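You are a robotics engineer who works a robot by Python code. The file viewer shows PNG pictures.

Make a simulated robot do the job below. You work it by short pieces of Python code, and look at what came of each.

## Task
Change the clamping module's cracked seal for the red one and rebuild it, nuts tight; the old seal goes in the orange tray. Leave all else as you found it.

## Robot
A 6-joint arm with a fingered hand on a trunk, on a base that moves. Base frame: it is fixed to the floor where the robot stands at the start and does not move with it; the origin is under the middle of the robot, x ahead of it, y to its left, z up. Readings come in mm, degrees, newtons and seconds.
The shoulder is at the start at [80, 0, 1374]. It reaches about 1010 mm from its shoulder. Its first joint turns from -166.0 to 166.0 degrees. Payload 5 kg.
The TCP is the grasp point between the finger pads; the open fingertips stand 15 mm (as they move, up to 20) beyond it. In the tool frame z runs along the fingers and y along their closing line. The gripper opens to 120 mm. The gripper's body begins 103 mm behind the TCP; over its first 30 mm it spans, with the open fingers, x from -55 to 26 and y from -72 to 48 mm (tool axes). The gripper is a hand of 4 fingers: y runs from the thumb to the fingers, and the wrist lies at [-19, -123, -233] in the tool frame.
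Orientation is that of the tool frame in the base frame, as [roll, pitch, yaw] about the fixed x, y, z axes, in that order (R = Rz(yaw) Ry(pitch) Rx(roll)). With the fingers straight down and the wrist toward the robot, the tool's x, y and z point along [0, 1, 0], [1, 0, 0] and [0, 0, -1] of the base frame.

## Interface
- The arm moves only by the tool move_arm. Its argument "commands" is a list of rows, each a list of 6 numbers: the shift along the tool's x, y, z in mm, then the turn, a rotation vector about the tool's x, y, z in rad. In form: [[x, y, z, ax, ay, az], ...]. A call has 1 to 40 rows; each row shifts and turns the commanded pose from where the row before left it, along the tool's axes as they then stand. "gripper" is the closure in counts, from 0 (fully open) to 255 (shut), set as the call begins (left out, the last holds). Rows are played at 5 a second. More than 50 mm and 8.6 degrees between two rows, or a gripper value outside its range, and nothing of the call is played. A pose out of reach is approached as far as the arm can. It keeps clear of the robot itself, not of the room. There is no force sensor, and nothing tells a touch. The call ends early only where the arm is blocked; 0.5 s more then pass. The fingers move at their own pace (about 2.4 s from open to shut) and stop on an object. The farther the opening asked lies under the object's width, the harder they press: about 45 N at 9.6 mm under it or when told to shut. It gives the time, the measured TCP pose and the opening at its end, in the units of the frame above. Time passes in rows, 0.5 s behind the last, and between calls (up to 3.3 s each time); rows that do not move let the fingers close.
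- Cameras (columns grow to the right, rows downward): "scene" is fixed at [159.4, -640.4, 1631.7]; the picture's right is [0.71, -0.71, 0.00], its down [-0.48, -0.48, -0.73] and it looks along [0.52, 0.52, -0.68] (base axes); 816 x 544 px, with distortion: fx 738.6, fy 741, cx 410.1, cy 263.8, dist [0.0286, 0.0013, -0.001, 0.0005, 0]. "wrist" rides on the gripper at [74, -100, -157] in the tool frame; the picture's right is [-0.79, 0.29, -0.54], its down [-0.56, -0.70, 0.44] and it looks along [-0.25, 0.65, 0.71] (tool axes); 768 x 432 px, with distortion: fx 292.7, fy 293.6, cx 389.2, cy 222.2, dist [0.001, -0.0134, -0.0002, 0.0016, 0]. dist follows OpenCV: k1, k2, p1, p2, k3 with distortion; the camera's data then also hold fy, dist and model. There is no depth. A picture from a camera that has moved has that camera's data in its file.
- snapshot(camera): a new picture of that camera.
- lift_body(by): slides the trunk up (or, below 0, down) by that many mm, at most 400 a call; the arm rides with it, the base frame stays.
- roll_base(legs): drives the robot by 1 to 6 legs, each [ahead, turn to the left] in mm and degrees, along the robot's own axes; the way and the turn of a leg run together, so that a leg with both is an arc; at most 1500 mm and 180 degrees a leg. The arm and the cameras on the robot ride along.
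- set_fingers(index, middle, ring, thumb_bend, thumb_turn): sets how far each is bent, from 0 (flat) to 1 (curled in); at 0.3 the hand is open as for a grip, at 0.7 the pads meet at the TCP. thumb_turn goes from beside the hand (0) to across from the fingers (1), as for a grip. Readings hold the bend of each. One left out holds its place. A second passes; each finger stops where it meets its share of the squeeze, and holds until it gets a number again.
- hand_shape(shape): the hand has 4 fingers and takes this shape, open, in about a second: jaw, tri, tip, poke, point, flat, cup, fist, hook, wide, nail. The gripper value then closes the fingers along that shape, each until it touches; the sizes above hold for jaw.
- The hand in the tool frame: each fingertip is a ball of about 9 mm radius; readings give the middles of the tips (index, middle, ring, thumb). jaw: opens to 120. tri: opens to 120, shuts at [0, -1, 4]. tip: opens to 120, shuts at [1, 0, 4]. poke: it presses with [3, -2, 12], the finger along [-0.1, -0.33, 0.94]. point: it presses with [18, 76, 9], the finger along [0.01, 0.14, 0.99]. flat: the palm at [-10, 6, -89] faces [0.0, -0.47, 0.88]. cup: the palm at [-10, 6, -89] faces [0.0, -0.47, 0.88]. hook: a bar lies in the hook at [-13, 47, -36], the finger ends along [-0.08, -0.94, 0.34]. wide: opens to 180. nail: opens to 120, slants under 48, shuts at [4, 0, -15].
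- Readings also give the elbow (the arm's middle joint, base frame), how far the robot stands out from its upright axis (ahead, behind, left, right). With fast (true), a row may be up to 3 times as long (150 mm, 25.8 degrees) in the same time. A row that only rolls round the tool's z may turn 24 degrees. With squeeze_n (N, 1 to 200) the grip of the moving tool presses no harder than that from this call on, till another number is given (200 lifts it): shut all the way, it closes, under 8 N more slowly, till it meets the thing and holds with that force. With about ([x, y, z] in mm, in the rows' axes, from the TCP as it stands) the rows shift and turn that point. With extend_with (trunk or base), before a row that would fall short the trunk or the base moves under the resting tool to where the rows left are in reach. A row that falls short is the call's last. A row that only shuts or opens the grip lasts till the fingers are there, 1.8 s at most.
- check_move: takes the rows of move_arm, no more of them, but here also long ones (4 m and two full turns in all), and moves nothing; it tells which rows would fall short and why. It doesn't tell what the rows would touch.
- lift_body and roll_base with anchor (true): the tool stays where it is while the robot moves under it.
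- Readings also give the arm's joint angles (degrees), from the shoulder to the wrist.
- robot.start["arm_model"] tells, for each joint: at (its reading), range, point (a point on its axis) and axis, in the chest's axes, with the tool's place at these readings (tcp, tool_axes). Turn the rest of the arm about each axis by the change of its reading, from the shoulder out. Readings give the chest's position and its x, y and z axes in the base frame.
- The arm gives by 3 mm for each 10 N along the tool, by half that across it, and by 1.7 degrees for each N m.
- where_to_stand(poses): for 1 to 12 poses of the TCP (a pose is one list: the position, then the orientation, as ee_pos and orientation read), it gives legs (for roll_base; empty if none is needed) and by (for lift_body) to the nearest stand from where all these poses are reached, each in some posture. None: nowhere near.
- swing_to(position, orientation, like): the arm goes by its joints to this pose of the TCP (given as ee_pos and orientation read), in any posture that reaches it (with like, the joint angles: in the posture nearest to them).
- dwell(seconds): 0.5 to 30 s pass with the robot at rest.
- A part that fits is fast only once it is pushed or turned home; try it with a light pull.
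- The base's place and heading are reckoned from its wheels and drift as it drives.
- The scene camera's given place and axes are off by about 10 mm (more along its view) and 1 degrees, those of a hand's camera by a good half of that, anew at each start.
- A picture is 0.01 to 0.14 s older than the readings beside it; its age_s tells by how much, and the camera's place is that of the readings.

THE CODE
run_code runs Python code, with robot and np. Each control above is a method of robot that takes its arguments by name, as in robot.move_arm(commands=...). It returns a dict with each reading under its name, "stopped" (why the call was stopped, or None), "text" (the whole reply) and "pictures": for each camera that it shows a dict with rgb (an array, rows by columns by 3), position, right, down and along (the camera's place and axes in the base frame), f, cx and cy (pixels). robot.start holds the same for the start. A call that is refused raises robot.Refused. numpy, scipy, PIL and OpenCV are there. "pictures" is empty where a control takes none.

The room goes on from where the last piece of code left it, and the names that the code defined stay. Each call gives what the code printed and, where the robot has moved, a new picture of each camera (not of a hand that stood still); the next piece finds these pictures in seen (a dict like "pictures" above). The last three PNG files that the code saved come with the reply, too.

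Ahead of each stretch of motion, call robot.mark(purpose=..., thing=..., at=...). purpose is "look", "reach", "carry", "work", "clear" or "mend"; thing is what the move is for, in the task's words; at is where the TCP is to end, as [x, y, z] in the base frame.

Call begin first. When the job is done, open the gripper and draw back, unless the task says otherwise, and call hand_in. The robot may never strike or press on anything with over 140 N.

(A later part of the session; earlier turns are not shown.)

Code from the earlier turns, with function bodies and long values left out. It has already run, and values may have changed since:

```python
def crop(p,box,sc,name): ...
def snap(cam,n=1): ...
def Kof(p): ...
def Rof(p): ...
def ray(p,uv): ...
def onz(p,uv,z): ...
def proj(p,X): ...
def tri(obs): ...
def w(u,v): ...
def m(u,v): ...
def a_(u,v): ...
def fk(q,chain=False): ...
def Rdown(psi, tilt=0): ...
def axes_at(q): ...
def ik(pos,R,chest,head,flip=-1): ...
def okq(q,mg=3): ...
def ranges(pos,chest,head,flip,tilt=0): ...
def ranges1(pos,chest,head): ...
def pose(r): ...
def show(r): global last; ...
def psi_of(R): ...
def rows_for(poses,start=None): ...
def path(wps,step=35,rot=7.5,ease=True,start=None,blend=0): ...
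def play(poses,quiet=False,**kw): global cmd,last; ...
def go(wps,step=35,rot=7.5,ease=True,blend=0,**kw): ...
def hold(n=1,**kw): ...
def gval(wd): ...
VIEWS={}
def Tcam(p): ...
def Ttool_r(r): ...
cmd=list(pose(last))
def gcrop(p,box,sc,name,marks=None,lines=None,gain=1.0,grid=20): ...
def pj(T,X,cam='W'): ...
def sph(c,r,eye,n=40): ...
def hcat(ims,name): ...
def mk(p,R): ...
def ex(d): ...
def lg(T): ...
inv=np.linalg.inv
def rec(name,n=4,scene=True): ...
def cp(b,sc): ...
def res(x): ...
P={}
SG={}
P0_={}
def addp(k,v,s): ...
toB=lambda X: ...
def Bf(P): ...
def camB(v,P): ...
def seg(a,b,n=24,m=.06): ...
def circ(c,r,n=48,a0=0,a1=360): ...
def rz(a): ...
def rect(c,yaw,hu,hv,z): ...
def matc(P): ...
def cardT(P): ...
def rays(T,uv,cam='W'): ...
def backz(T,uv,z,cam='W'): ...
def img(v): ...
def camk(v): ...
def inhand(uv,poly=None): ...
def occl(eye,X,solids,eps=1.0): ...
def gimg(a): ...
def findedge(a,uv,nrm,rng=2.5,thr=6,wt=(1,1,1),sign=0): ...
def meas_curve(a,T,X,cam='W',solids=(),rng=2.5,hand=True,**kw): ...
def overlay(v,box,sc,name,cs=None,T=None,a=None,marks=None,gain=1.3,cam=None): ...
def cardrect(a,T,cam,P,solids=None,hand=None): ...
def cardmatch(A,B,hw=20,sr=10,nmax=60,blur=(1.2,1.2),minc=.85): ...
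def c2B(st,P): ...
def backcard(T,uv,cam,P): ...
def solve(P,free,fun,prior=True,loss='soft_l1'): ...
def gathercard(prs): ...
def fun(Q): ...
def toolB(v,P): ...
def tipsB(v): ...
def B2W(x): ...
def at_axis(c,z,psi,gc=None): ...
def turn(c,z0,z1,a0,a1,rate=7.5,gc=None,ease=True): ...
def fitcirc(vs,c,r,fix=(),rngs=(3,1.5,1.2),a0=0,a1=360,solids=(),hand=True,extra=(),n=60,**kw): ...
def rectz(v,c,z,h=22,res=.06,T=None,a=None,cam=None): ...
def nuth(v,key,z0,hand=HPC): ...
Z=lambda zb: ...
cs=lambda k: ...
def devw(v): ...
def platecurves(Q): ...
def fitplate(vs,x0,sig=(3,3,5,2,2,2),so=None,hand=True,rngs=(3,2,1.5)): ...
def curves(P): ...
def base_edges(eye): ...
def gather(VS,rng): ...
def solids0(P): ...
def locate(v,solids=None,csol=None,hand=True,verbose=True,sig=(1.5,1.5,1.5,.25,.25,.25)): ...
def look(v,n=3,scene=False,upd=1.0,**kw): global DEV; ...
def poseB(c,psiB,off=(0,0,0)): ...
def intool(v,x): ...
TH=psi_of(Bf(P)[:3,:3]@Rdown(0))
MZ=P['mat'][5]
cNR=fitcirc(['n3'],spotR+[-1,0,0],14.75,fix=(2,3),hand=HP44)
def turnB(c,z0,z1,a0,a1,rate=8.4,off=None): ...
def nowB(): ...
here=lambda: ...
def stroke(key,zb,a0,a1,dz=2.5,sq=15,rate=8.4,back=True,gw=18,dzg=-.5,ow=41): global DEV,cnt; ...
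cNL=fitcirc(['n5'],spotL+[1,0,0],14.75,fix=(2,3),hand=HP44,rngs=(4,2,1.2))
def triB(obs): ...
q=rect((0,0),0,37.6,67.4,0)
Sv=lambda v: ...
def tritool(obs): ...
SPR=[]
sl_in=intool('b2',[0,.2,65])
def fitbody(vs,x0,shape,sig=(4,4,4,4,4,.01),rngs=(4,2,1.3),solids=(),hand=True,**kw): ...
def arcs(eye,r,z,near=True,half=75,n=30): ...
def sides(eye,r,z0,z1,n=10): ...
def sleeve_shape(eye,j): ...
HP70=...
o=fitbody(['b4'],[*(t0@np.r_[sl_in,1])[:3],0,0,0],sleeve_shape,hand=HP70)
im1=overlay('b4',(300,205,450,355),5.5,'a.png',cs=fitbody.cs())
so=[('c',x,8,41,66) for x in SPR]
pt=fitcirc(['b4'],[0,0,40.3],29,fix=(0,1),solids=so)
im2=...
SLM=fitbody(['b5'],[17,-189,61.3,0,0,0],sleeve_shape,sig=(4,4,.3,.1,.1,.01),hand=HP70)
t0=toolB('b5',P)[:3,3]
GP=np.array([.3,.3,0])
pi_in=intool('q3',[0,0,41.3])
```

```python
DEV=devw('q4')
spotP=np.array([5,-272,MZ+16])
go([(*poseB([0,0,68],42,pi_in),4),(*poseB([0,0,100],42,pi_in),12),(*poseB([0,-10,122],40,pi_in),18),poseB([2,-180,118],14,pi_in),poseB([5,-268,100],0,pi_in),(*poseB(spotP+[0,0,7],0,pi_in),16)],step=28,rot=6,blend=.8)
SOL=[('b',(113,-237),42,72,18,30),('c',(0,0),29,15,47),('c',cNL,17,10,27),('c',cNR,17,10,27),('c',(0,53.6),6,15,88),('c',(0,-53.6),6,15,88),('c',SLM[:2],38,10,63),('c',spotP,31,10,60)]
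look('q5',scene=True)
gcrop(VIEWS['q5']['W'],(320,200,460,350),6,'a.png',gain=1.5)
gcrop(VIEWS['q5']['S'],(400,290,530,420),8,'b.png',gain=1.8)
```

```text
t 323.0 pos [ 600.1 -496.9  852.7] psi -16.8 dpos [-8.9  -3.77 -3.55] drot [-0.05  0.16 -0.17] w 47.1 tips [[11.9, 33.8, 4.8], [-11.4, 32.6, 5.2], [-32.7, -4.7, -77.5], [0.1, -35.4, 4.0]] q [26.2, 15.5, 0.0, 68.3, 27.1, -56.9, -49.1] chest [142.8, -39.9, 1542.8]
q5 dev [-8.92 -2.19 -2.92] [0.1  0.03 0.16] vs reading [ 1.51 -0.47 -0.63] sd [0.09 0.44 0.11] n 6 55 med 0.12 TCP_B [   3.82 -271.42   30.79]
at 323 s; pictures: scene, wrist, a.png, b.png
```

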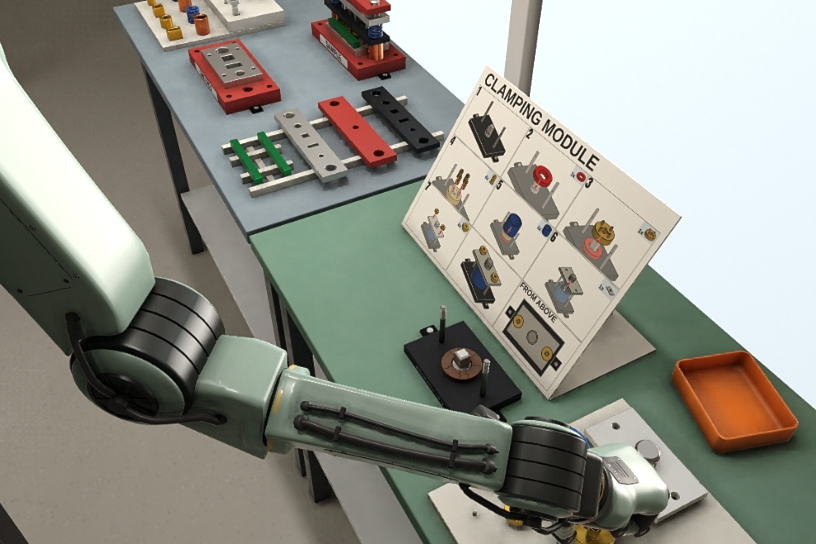

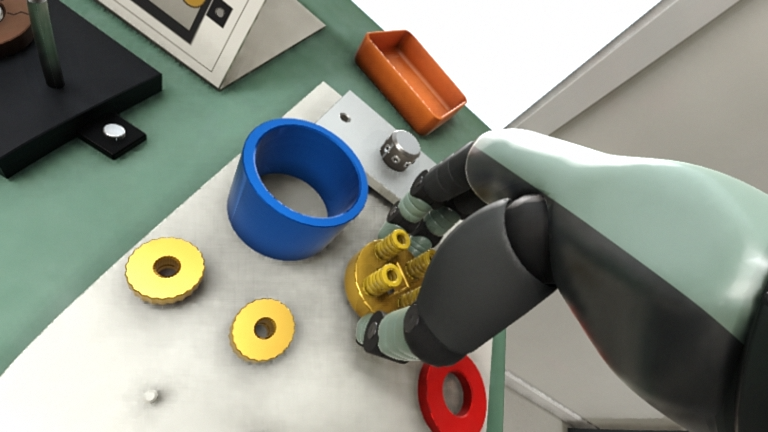

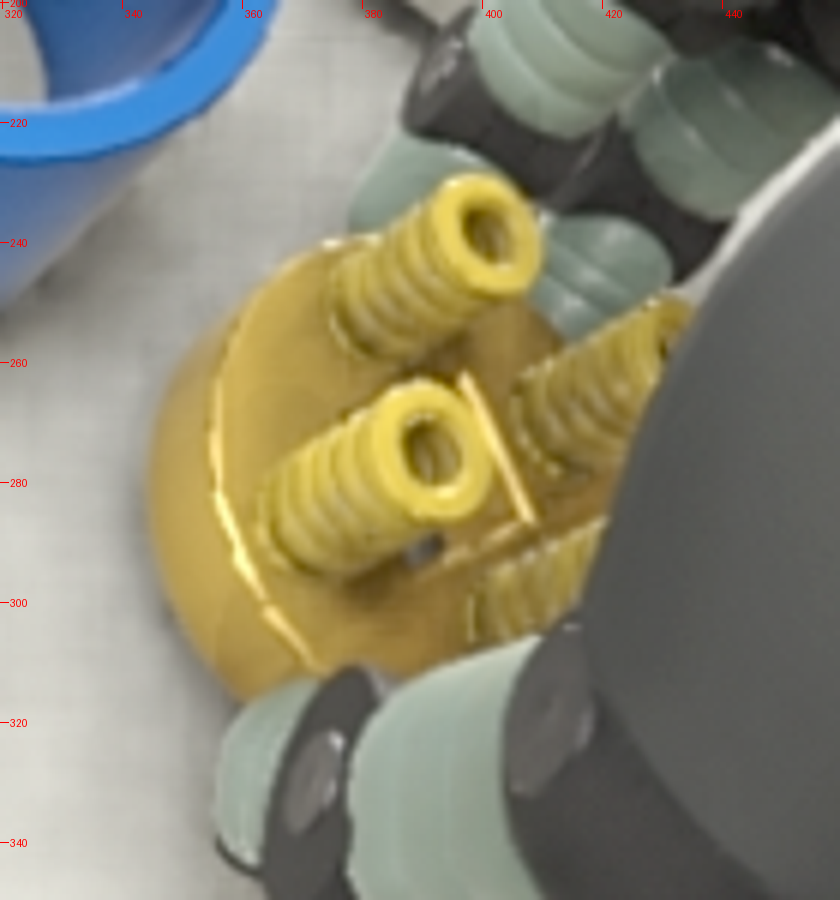

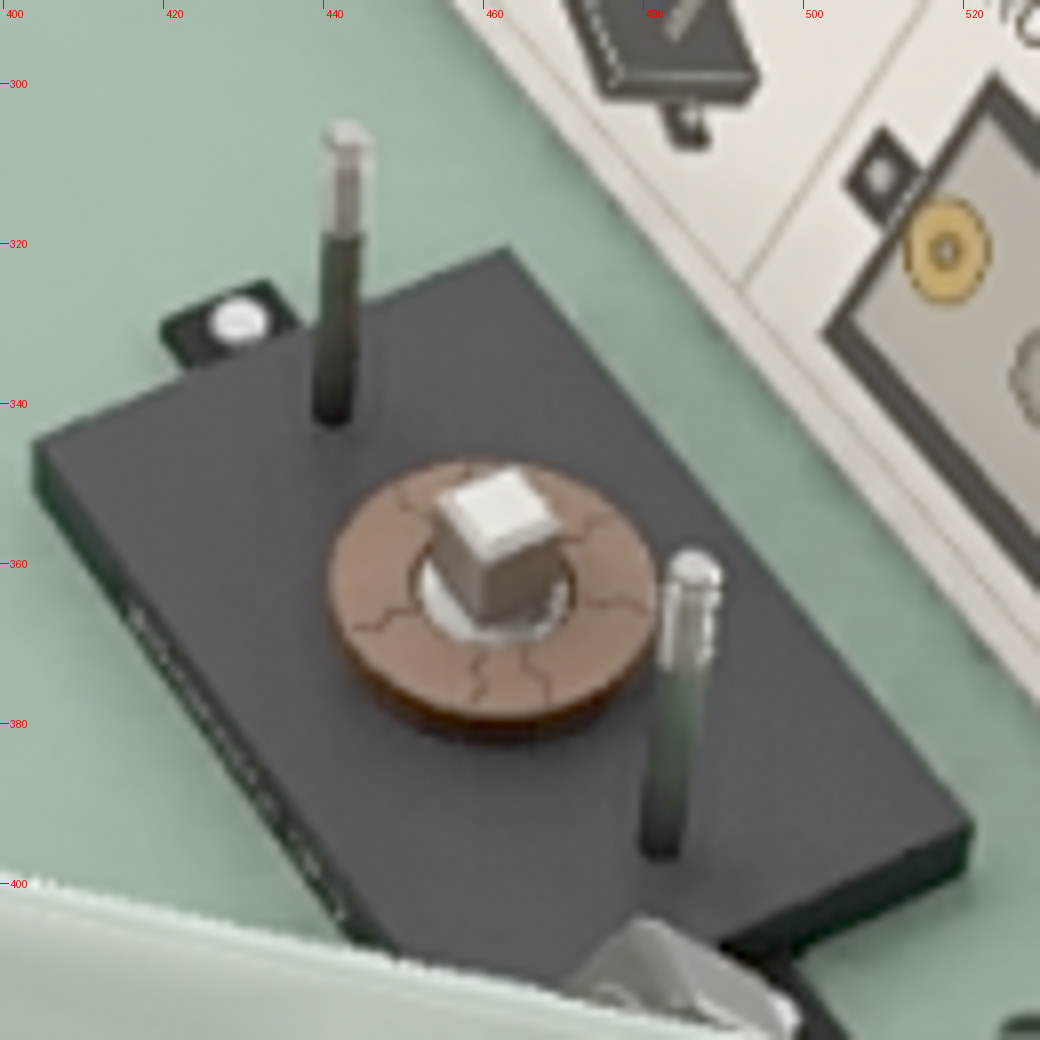

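```python
go([(cmd[0]-[0,0,6.8],cmd[1])],step=3)
look('q6',n=2,upd=0)
robot.mark(purpose='clear',thing='brass spring seat',at=[float(x) for x in cmd[0]+[0,0,60]])
play([(cmd[0].copy(),cmd[1].copy()),(cmd[0]+[0,0,1.5],cmd[1].copy())],gripper=gval(74))
look('q7',scene=True)
def piston_shape(eye,j):
    o=[circ([0,0,0],28.5,60),arcs(eye,28.6,-16,half=60)]
    for a in (0,90,180,270):
        c=[19*np.cos(np.radians(a)),19*np.sin(np.radians(a)),23.3];o.append(circ(c,6.9,24))
    return o
hcat([gcrop(VIEWS[k]['W'],(320,200,460,350),6,'a.png',gain=1.5) for k in ('q6','q7')],'a.png')
so=[('b',(0,0),9,9,25,47),('c',(0,-53.6),5.5,15,88)]
os_=fitcirc([Sv('q5')],[0,0,25.3],27.5,fix=(0,1),solids=so);print('old seal top',os_,fitcirc.info)
oi_=fitcirc([Sv('q5')],[0,0,25.3],13,fix=(0,1,2),solids=so,rngs=(1.5,1));print('old seal inner',oi_,fitcirc.info)
locate('v0',solids=solids0(P))
rs=backz(camB('v0',P),[(326,178)],21.5)[0];print(rs)
RS=fitcirc(['v0','q5','n2','n4'],rs,27.5,hand=HP70);print('red top',RS,fitcirc.info)
RI=fitcirc(['v0','q5','n2','n4'],RS[:3],13,hand=HP70);print('red inner',RI,fitcirc.info)
hcat([overlay('q5',(400,330,510,432),7,'b.png',cs=[circ(RS,RS[3]),circ(RI,RI[3]),circ([*RS[:2],MZ],RS[3])]),overlay('n4',(490,320,590,420),7,'b.png',cs=[circ(RS,RS[3]),circ(RI,RI[3]),circ([*RS[:2],MZ],RS[3])])],'b.png')
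gcrop(VIEWS['q5']['W'],(340,15,490,150),6,'c.png')
```

```text
t 323.9 pos [ 600.7 -496.3  847.2] psi -16.8 dpos [-8.3  -3.17 -2.25] drot [ 0.02  0.04 -0.17] w 47.2 tips [[11.9, 33.8, 4.8], [-11.4, 32.6, 5.2], [-32.7, -4.7, -77.5], [0.2, -36.8, 4.6]] q [26.1, 15.9, 0.0, 66.9, 27.5, -55.9, -49.7] chest [142.5, -39.6, 1542.8]
q6 dev [-8.25 -2.1  -1.21] [-0.01  0.05  0.19] vs reading [ 1.05 -0.26 -1.04] sd [0.08 0.44 0.13] n 6 52 med 0.08 TCP_B [   4.45 -271.13   25.7 ]
t 325.8 pos [ 600.3 -495.9  847.1] psi -16.8 dpos [-8.7  -2.77 -3.85] drot [-0.05  0.16 -0.17] w 76.5 tips [[10.8, 45.9, 5.4], [-11.2, 49.4, 4.7], [-33.2, -8.1, -66.1], [0.3, -46.8, 2.8]] q [26.2, 15.8, 0.0, 67.1, 27.4, -56.0, -49.7] chest [142.5, -39.4, 1542.8]
q7 dev [-8.72 -2.03 -2.57] [ 0.07 -0.01  0.17] vs reading [ 0.7  -0.23 -1.28] sd [0.08 0.44 0.13] n 6 52 med 0.11 TCP_B [   3.98 -271.21   25.84]
old seal top [ 0.   -0.   24.85 27.65] (53, 0.08, array([0.  , 0.  , 0.14, 0.08]))
old seal inner [ 0.  -0.  25.3 12.7] (21, 0.17, array([0.  , 0.  , 0.  , 0.12]))
v0 dev [ 2.69 -1.23  0.35] [0.19 0.07 0.01] vs reading [ 2.19  2.57 -0.77] sd [0.28 0.19 0.5 ] n 5 146 med 0.07 TCP_B [-174.38 -465.62  151.92]
[ -41.01 -350.1    21.5 ]
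red top [ -35.84 -350.17   20.22   27.6 ] (171, 0.11, array([0.07, 0.08, 0.07, 0.04]))
red inner [ -35.8  -349.96   19.86   13.45] (191, 0.19, array([0.07, 0.08, 0.07, 0.04]))
at 326 s; pictures: scene, wrist, a.png, b.png, c.png
```

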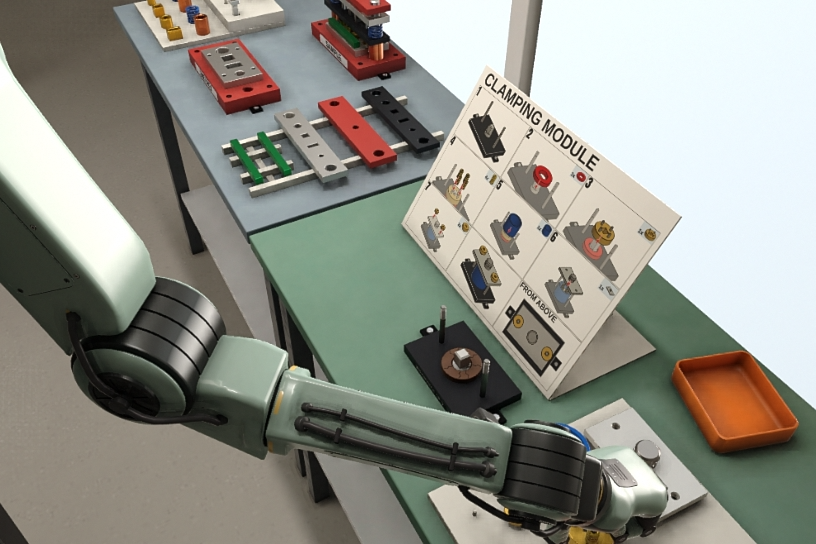

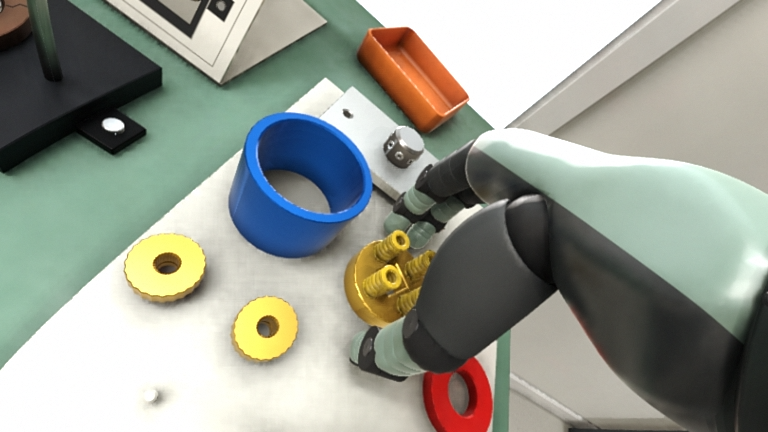

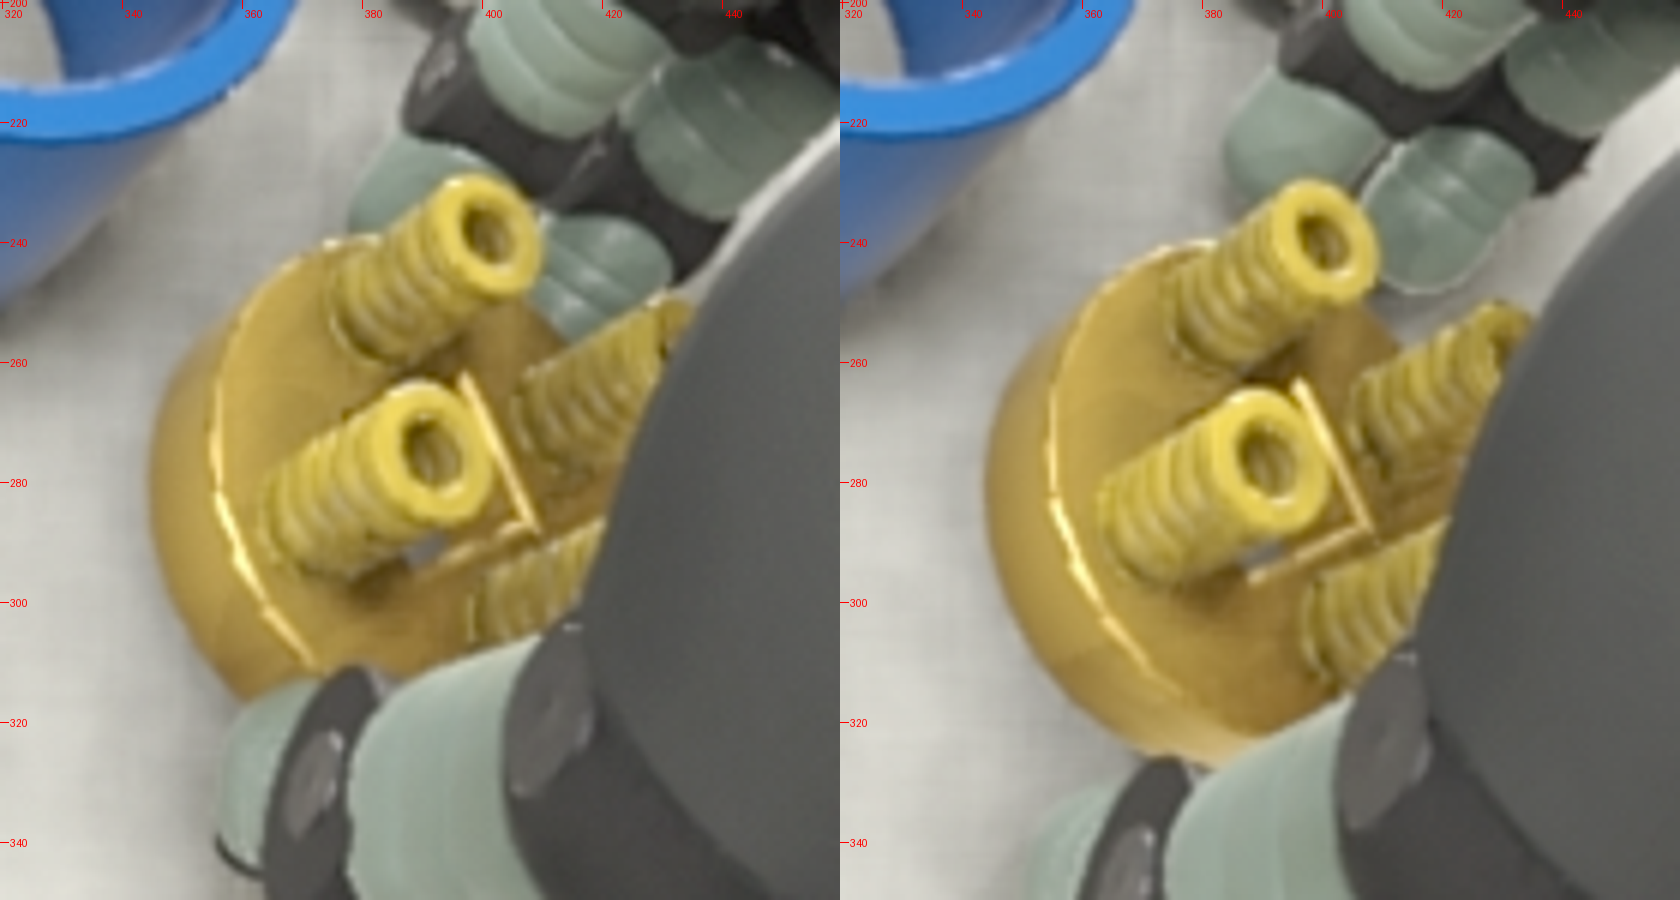

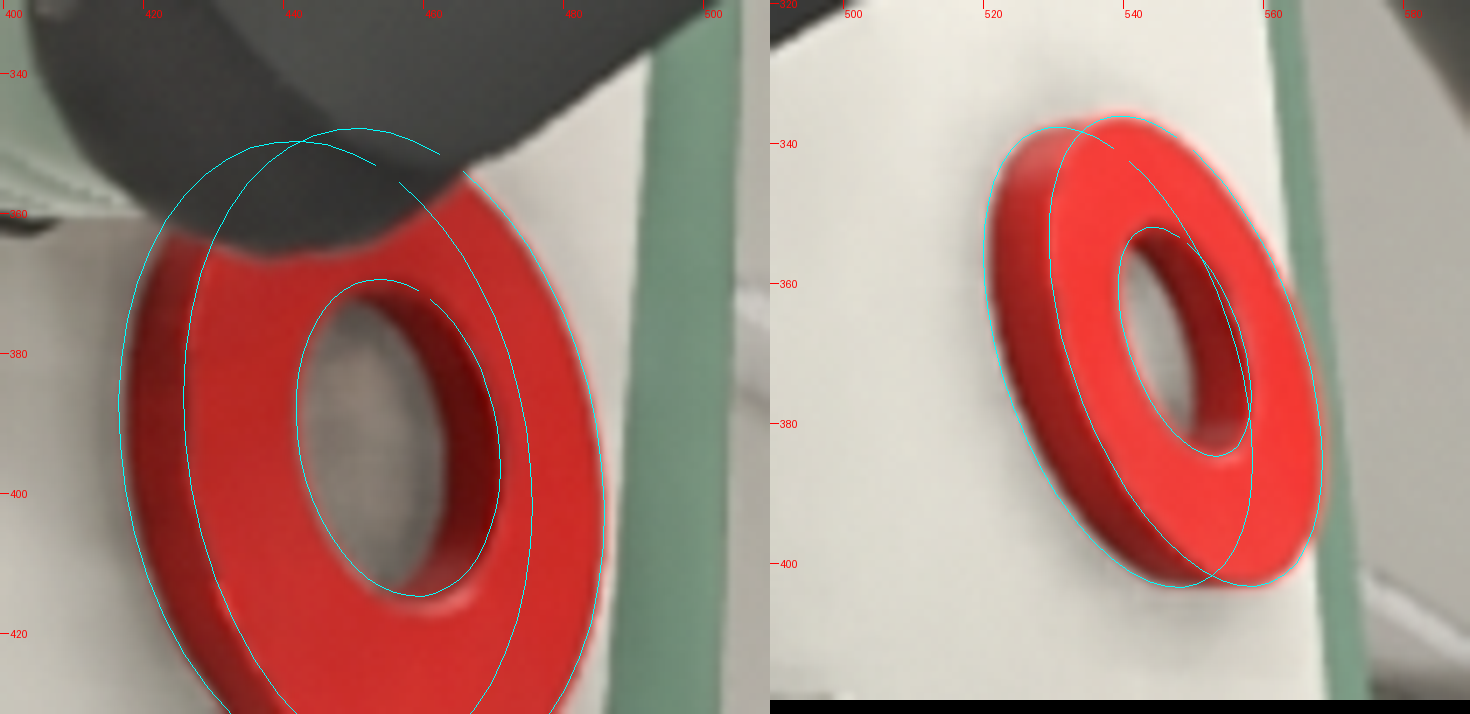

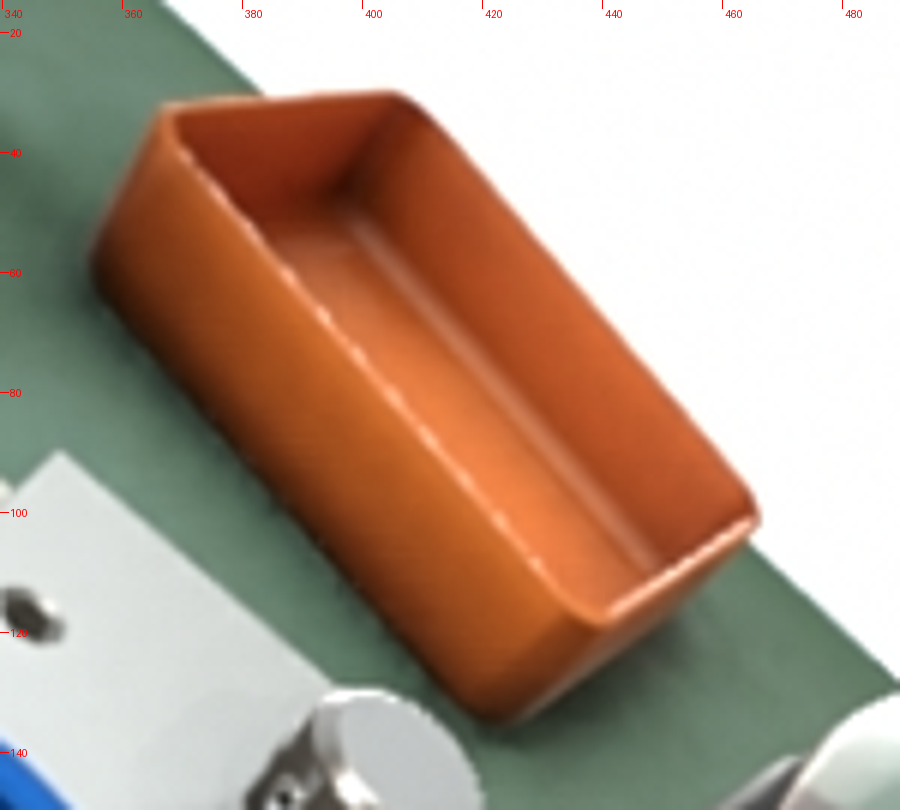

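```python
def rrect(t,inset=0,z=None,m=.12):
    q=rect(t[:2],t[2],t[3]-inset,t[4]-inset,t[5] if z is None else z);return {s:seg(q[i],q[(i+1)%4],20,m) for i,s in enumerate('NRFL')}
cq=cp((340,15),6)
for a,b in [((972,108),(168,108)),((1212,72),(402,94)),((1395,328),(757,520)),((1125,385),(597,622))]: print(triB([('S',a_(*a)),('q5',cq(*b))]))
cn=np.array([triB([('S',a_(*a)),('q5',cq(*b))])[0] for a,b in [((972,108),(168,108)),((1212,72),(402,94)),((1395,328),(757,520)),((1125,385),(597,622))]])
Q={'t':np.array([*cn.mean(0)[:2],np.degrees(np.arctan2(*(cn[1]-cn[0]+cn[2]-cn[3])[1::-1])),53,66,cn[:,2].mean()])};P0_['t']=Q['t'].copy();SG['t']=np.ones(6)*8
for rng in (4,2.5,1.5):
    E=[(v,k,*meas_curve(img(v),camB(v,P),rrect(Q['t'])[k],camk(v),(),rng,HP70)) for v,ks in (('S','FLRN'),('q5','FL'),('v2','FL'),('p4','L'),('v0','FL')) for k in ks]
    sd,s=solve(Q,['t'],lambda Q:[((pj(camB(v,P),rrect(Q['t'])[k][i],camk(v))-q)*n).sum(1)/.4 for v,k,i,q,n in E if len(i)])
TR=Q['t'];print(TR,sd)
hcat([overlay('S',(660,335,810,465),6,'a.png',cs=list(rrect(TR,m=0).values())+list(rrect(TR,z=0,m=0).values())),overlay('q5',(340,15,490,150),6,'a.png',cs=list(rrect(TR,m=0).values())+list(rrect(TR,z=0,m=0).values()))],'a.png')
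ch=np.array(last['chest position']);hd=-30.2
tw=B2W([*TR[:2],25])
for cz in (1540,1450,1400,1350,1300,1250,1200,1150):
    print(cz,'tray(B)',[(round(a-TH),round(b-TH)) for a,b in ranges1(tw,np.r_[ch[:2],cz],hd)],'module low',[(round(a-TH),round(b-TH)) for a,b in ranges1(B2W([0,0,29]),np.r_[ch[:2],cz],hd)],'module hi',[(round(a-TH),round(b-TH)) for a,b in ranges1(B2W([0,0,115]),np.r_[ch[:2],cz],hd)],'red',[(round(a-TH),round(b-TH)) for a,b in ranges1(B2W([-36,-350,25]),np.r_[ch[:2],cz],hd)])
```

```text
(array([ 254.09, -143.24,   36.4 ]), [0.41, 0.41])
(array([ 354.32, -171.19,   31.55]), [0.16, 0.16])
(array([ 316.79, -289.87,   31.6 ]), [2.29, 2.29])
(array([ 212.81, -260.86,   35.87]), [0.61, 0.61])
[ 285.81 -217.35  -17.03   52.95   63.28   32.93] {'t': array([0.16, 0.08, 0.11, 0.1 , 0.07, 0.13])}
1540 tray(B) [] module low [(-155, 133)] module hi [(-103, 113)] red [(-135, 41)]
1450 tray(B) [] module low [(-103, 109)] module hi [(-79, 81)] red [(-167, 69)]
1400 tray(B) [] module low [(-87, 93)] module hi [(-67, 69)] red [(-151, 89)]
1350 tray(B) [(-51, 1)] module low [(-75, 77)] module hi [(-55, 53)] red [(-131, 65)]
1300 tray(B) [(-63, 13)] module low [(-63, 65)] module hi [(-31, 29)] red [(-115, 49)]
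1250 tray(B) [(-71, 21)] module low [(-47, 49)] module hi [] red [(-103, 33)]
1200 tray(B) [(-75, 25)] module low [(-19, 21)] module hi [] red [(-87, 17)]
1150 tray(B) [(-79, 29)] module low [] module hi [] red [(-63, -3)]
at 326 s; pictures: a.png
```

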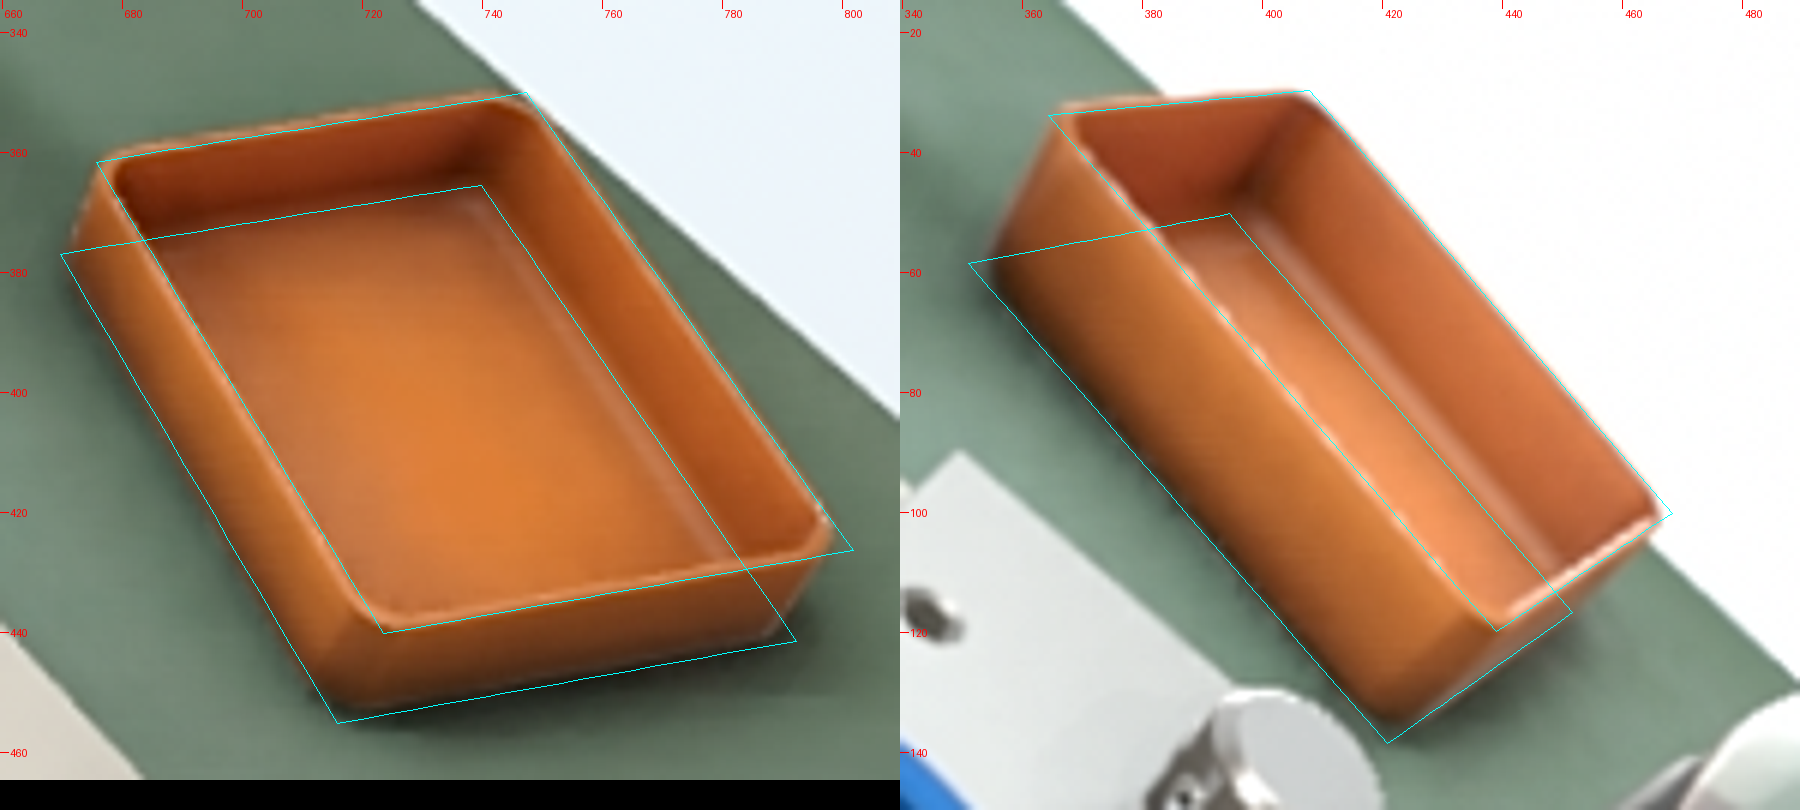

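```python
def qB(c,psiB,cz,tilt=0):
    R=Bf(P)[:3,:3]@Rdown(psiB,tilt);return ik(B2W(c),R,np.r_[ch[:2],cz],hd)
for cz in (1420,1390,1360,1330):
    print('chest',cz)
    for tilt in (8,12,16,20):
        print('  tilt',tilt,[ (ps,None if (q:=qB([284,-217,z],ps,cz,tilt)) is None else int(q[3])) for ps,z in ((25,28),(30,28),(35,28),(30,70))])
    for nm,c,ps in (('nutR',[0,-53.6,92],-57),('nutR',[0,-53.6,115],46),('nutL',[0,53.6,92],-45),('nutL',[0,53.6,120],57),('piston',[0,0,122],42),('sleeve',[0,0,140],0),('nutmat',[-55,-165,110],0)): print('  ',nm,ps,qB(c,ps,cz))
```

```text
chest 1420
  tilt 8 [(25, None), (30, None), (35, None), (30, None)]
  tilt 12 [(25, None), (30, None), (35, None), (30, None)]
  tilt 16 [(25, None), (30, None), (35, None), (30, None)]
  tilt 20 [(25, None), (30, None), (35, None), (30, None)]
   nutR -57 [-16.82   6.91   0.   111.39 -31.73 -96.68  50.3 ]
   nutR 46 [   8.82   14.05    0.    105.89   34.87 -101.98  -55.39]
   nutL -45 [-29.55   6.58   0.   111.81 -32.01 -97.1   50.81]
   nutL 57 [  -3.7    13.49    0.    107.61   34.48 -102.18  -53.61]
   piston 42 [  1.82  11.18   0.   111.23  30.87 -98.93 -46.  ]
   sleeve 0 [ -8.02   5.02   0.   122.78   3.34 -90.99  -4.37]
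   nutmat 0 [ 19.34   3.22   0.   119.29  19.06 -90.23 -27.26]
chest 1390
  tilt 8 [(25, None), (30, None), (35, None), (30, None)]
  tilt 12 [(25, None), (30, None), (35, None), (30, None)]
  tilt 16 [(25, None), (30, None), (35, None), (30, None)]
  tilt 20 [(25, None), (30, None), (35, None), (30, None)]
   nutR -57 [ -16.82    8.67    0.    114.61  -32.14 -100.92   47.63]
   nutR 46 [   8.82   15.89    0.    108.79   35.55 -105.85  -52.58]
   nutL -45 [ -29.55    8.35    0.    115.04  -32.44 -101.33   48.11]
   nutL 57 [  -3.7    15.41    0.    110.45   35.17 -106.09  -50.81]
   piston 42 [   1.82   13.21    0.    114.08   31.36 -103.1   -43.44]
   sleeve 0 [ -8.02   7.56   0.   125.56   3.36 -96.3   -4.06]
   nutmat 0 [ 19.34   5.35   0.   122.4   19.15 -95.18 -25.54]
chest 1360
  tilt 8 [(25, None), (30, None), (35, None), (30, None)]
  tilt 12 [(25, None), (30, None), (35, None), (30, None)]
  tilt 16 [(25, None), (30, None), (35, None), (30, None)]
  tilt 20 [(25, None), (30, None), (35, None), (30, None)]
   nutR -57 [ -16.82   10.79    0.    117.5   -32.76 -105.14   44.87]
   nutR 46 [   8.82   18.05    0.    111.32   36.43 -109.65  -49.68]
   nutL -45 [ -29.55   10.48    0.    117.93  -33.09 -105.56   45.31]
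   nutL 57 [  -3.7    17.65    0.    112.94   36.06 -109.94  -47.91]
   piston 42 [   1.82   15.57    0.    116.57   32.05 -107.24  -40.79]
   sleeve 0 [  -8.02   10.49    0.    127.99    3.41 -101.66   -3.74]
   nutmat 0 [  19.34    7.87    0.    125.17   19.38 -100.18  -23.78]
chest 1330
  tilt 8 [(25, None), (30, None), (35, None), (30, None)]
  tilt 12 [(25, None), (30, None), (35, None), (30, None)]
  tilt 16 [(25, None), (30, None), (35, None), (30, None)]
  tilt 20 [(25, None), (30, None), (35, None), (30, None)]
   nutR -57 [ -16.82   13.27    0.    120.03  -33.61 -109.33   42.  ]
   nutR 46 [   8.82   20.51    0.    113.5    37.53 -113.36  -46.68]
   nutL -45 [ -29.55   12.97    0.    120.47  -33.97 -109.75   42.4 ]
   nutL 57 [  -3.7    20.2     0.    115.07   37.18 -113.7   -44.9 ]
   piston 42 [   1.82   18.26    0.    118.71   32.96 -111.31  -38.04]
   sleeve 0 [  -8.02   13.81    0.    130.06    3.5  -107.03   -3.4 ]
   nutmat 0 [  19.34   10.79    0.    127.59   19.79 -105.21  -21.94]
at 326 s; pictures: none, as the robot has not moved
```

```python
HPP=np.array([[378,232],[386,212],[405,165],[470,125],[520,118],[770,160],[770,440],[640,440],[545,300],[470,380],[400,385],[346,362],[350,325],[376,306],[408,300],[415,272],[428,250],[408,250],[398,238]],np.float32)
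PIM=fitbody(['q7'],[4.2,-270.5,26.6,0,0,-42],piston_shape,sig=(4,4,.5,.1,.1,4),hand=HPP,rngs=(2.5,1.5,1.2));print('piston on mat',PIM,fitbody.info)
overlay('q7',(320,200,460,350),6,'a.png',cs=fitbody.cs())
robot.mark(purpose='reach',thing='cracked seal',at=[float(x) for x in B2W([0,0,29])])
t0=toolB('q7',P)[:3,3]
go([(*poseB(t0+[0,0,30],0),12),(*poseB(t0+[0,0,68],0),22),poseB([4,-200,118],10),poseB([0,-25,126],38),(*poseB([0,0,104],42,GP),16),(*poseB([0,0,42],42,GP),14)],blend=.6,gripper=gval(72))
SOL=[('b',(113,-237),42,72,18,30),('c',(0,0),29,15,26),('c',(0,0),12,15,47),('c',cNL,17,10,27),('c',cNR,17,10,27),('c',(0,53.6),6,15,88),('c',(0,-53.6),6,15,88),('c',SLM[:2],38,10,63),('c',PIM[:2],31,10,52)]
look('o1',scene=True)
o=fitcirc(['o1'],[0,0,24.8],27.6,fix=(3,),hand=HP70,solids=[('b',(0,0),9,9,25,47)]);print(o,fitcirc.info)
overlay('o1',(320,200,460,350),6,'b.png',cs=[circ(o,27.6),circ(o,13),circ([0,0,14.3],27.6)],gain=1.6)
```

```text
piston on mat [   4.27 -270.98   26.64   -0.01    0.09  -40.24] ([24, 21, 2, 10, 20], 0.2, array([0.17, 0.09, 0.25, 0.09, 0.08, 0.22]))
t 330.0 pos [ 672.7 -235.1  864.1] psi 25.3 dpos [-9.97 -2.58 -2.98] drot [ 0.04  0.07 -0.07] w 71.7 tips [[10.9, 43.9, 4.5], [-11.2, 45.0, 5.1], [-33.0, -7.6, -64.4], [0.5, -45.7, 4.4]] q [2.0, 6.6, 0.0, 82.2, 32.5, -70.2, -63.6] chest [142.6, -39.3, 1542.8]
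o1 dev [-9.93 -3.65 -2.71] [ 0.04 -0.    0.09] vs reading [-0.99 -0.42 -0.27] sd [0.06 0.06 0.11] n 69 62 med 0.07 TCP_B [-0.72 -2.32 41.86]
[-0.67 -0.09 25.79 27.6 ] (40, 0.09, array([0.23, 0.09, 0.34, 0.  ]))
at 330 s; pictures: scene, wrist, a.png, b.png
```

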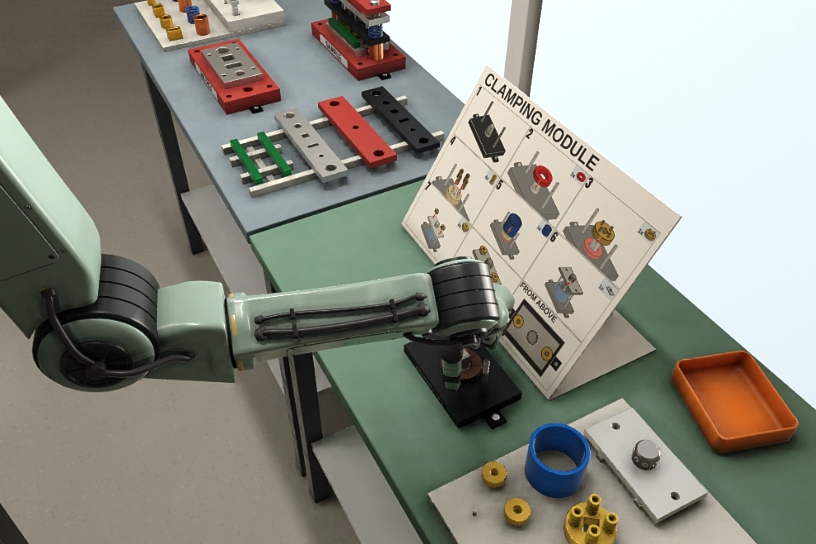

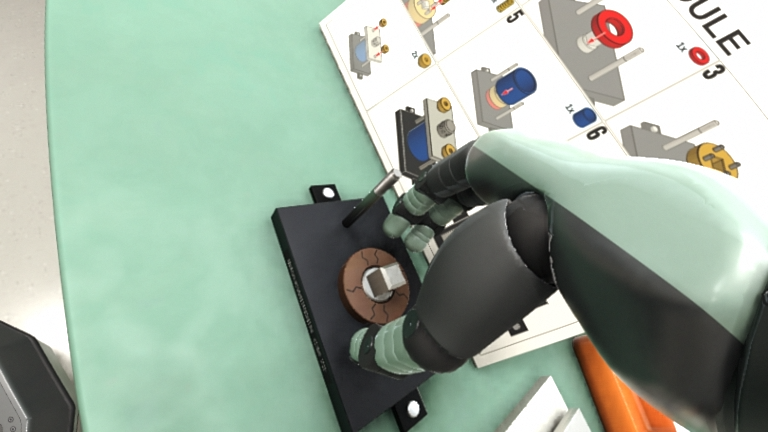

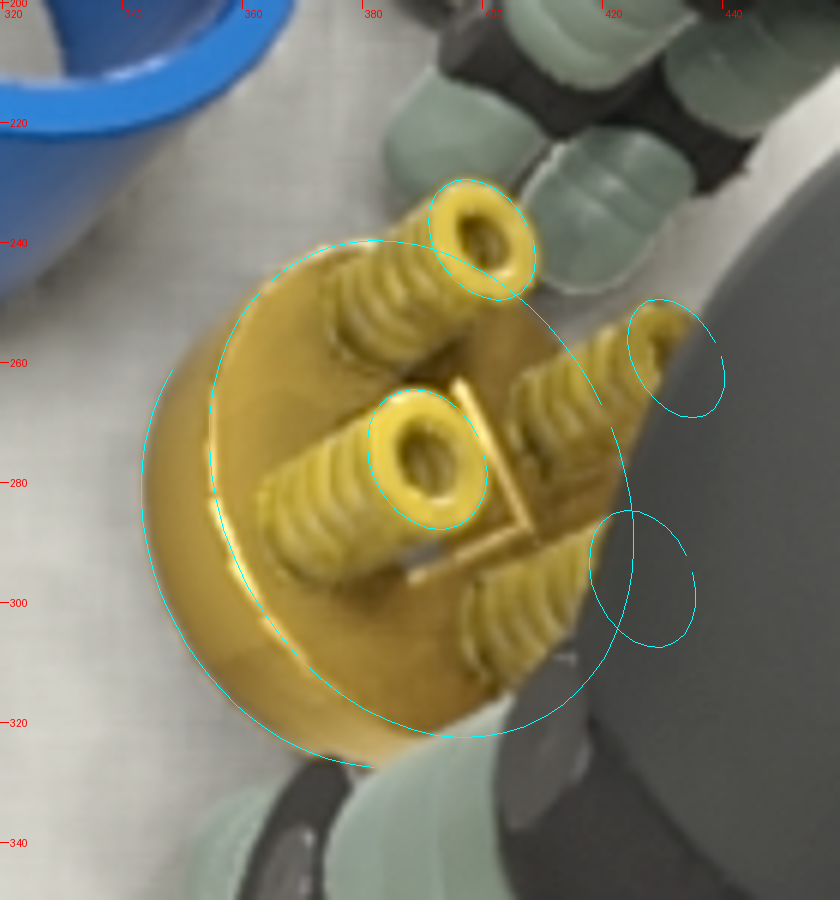

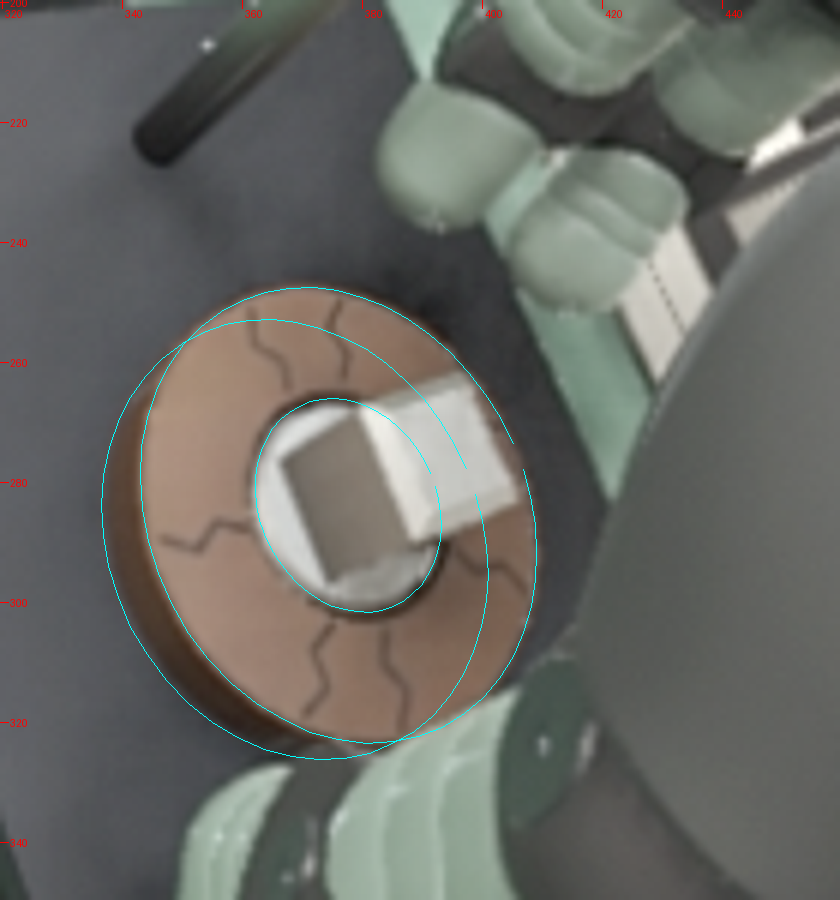

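```python
go([poseB([0,0,28.2],42,GP)],step=5)
look('o2',n=2,upd=0)
hold(1,gripper=gval(42),squeeze_n=12)
look('o3',n=2,upd=0);os_in=intool('o3',[0,0,24.6]);print(os_in)
robot.mark(purpose='carry',thing='cracked seal',at=[float(x) for x in B2W([284,-217,25])])
go([(cmd[0]+[0,0,15],cmd[1])],step=3.5)
look('o4',scene=True)
hcat([gcrop(VIEWS[k]['W'],(320,200,460,350),6,'a.png',gain=1.6) for k in ('o3','o4')],'a.png')
gcrop(VIEWS['o4']['S'],(410,310,520,420),8,'b.png',gain=1.8)
```

```text
t 331.0 pos [ 675.3 -234.   850.4] psi 25.3 dpos [-8.56 -3.1  -3.02] drot [ 0.08 -0.02 -0.07] w 71.6 tips [[10.9, 43.9, 4.5], [-11.2, 45.0, 5.1], [-33.0, -7.6, -64.4], [0.5, -45.7, 4.4]] q [1.7, 7.1, 0.0, 79.5, 33.0, -68.1, -64.7] chest [142.5, -39.3, 1542.8]
o2 dev [-8.77 -3.63 -1.51] [-0.07 -0.03  0.13] vs reading [-0.39 -0.42 -1.5 ] sd [0.06 0.05 0.09] n 70 63 med 0.07 TCP_B [ 1.08 -0.07 29.39]
t 332.1 pos [ 674.9 -234.5  850.4] psi 25.2 dpos [-8.96 -3.6  -3.02] drot [ 0.08 -0.02 -0.17] w 48.1 tips [[10.4, 33.5, 5.8], [-10.6, 32.0, 5.1], [-33.5, -8.0, -68.4], [0.2, -34.8, 3.8]] q [1.8, 7.0, 0.0, 79.5, 33.0, -68.1, -64.8] chest [143.0, -39.2, 1541.8]
o3 dev [-9.03 -4.13 -1.66] [-0.2  -0.03  0.18] vs reading [-0.45 -0.29 -1.35] sd [0.06 0.06 0.09] n 70 63 med 0.07 TCP_B [ 0.97 -0.62 29.24]
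[ 1.11 -0.32  4.64]
t 333.6 pos [ 674.3 -234.1  865.9] psi 25.3 dpos [-9.56 -3.2  -2.52] drot [-0.14  0.21 -0.07] w 45.7 tips [[10.5, 31.1, 5.7], [-11.4, 29.7, 3.8], [-32.7, -4.9, -77.7], [-1.0, -35.5, 3.4]] q [1.7, 6.8, 0.0, 82.2, 32.4, -70.1, -63.3] chest [143.3, -39.3, 1541.8]
o4 dev [-8.84 -4.45 -2.98] [ 0.01 -0.07  0.14] vs reading [-1.44  0.11  0.46] sd [0.06 0.05 0.1 ] n 69 64 med 0.07 TCP_B [ 1.23 -0.88 42.93]
at 334 s; pictures: scene, wrist, a.png, b.png
```

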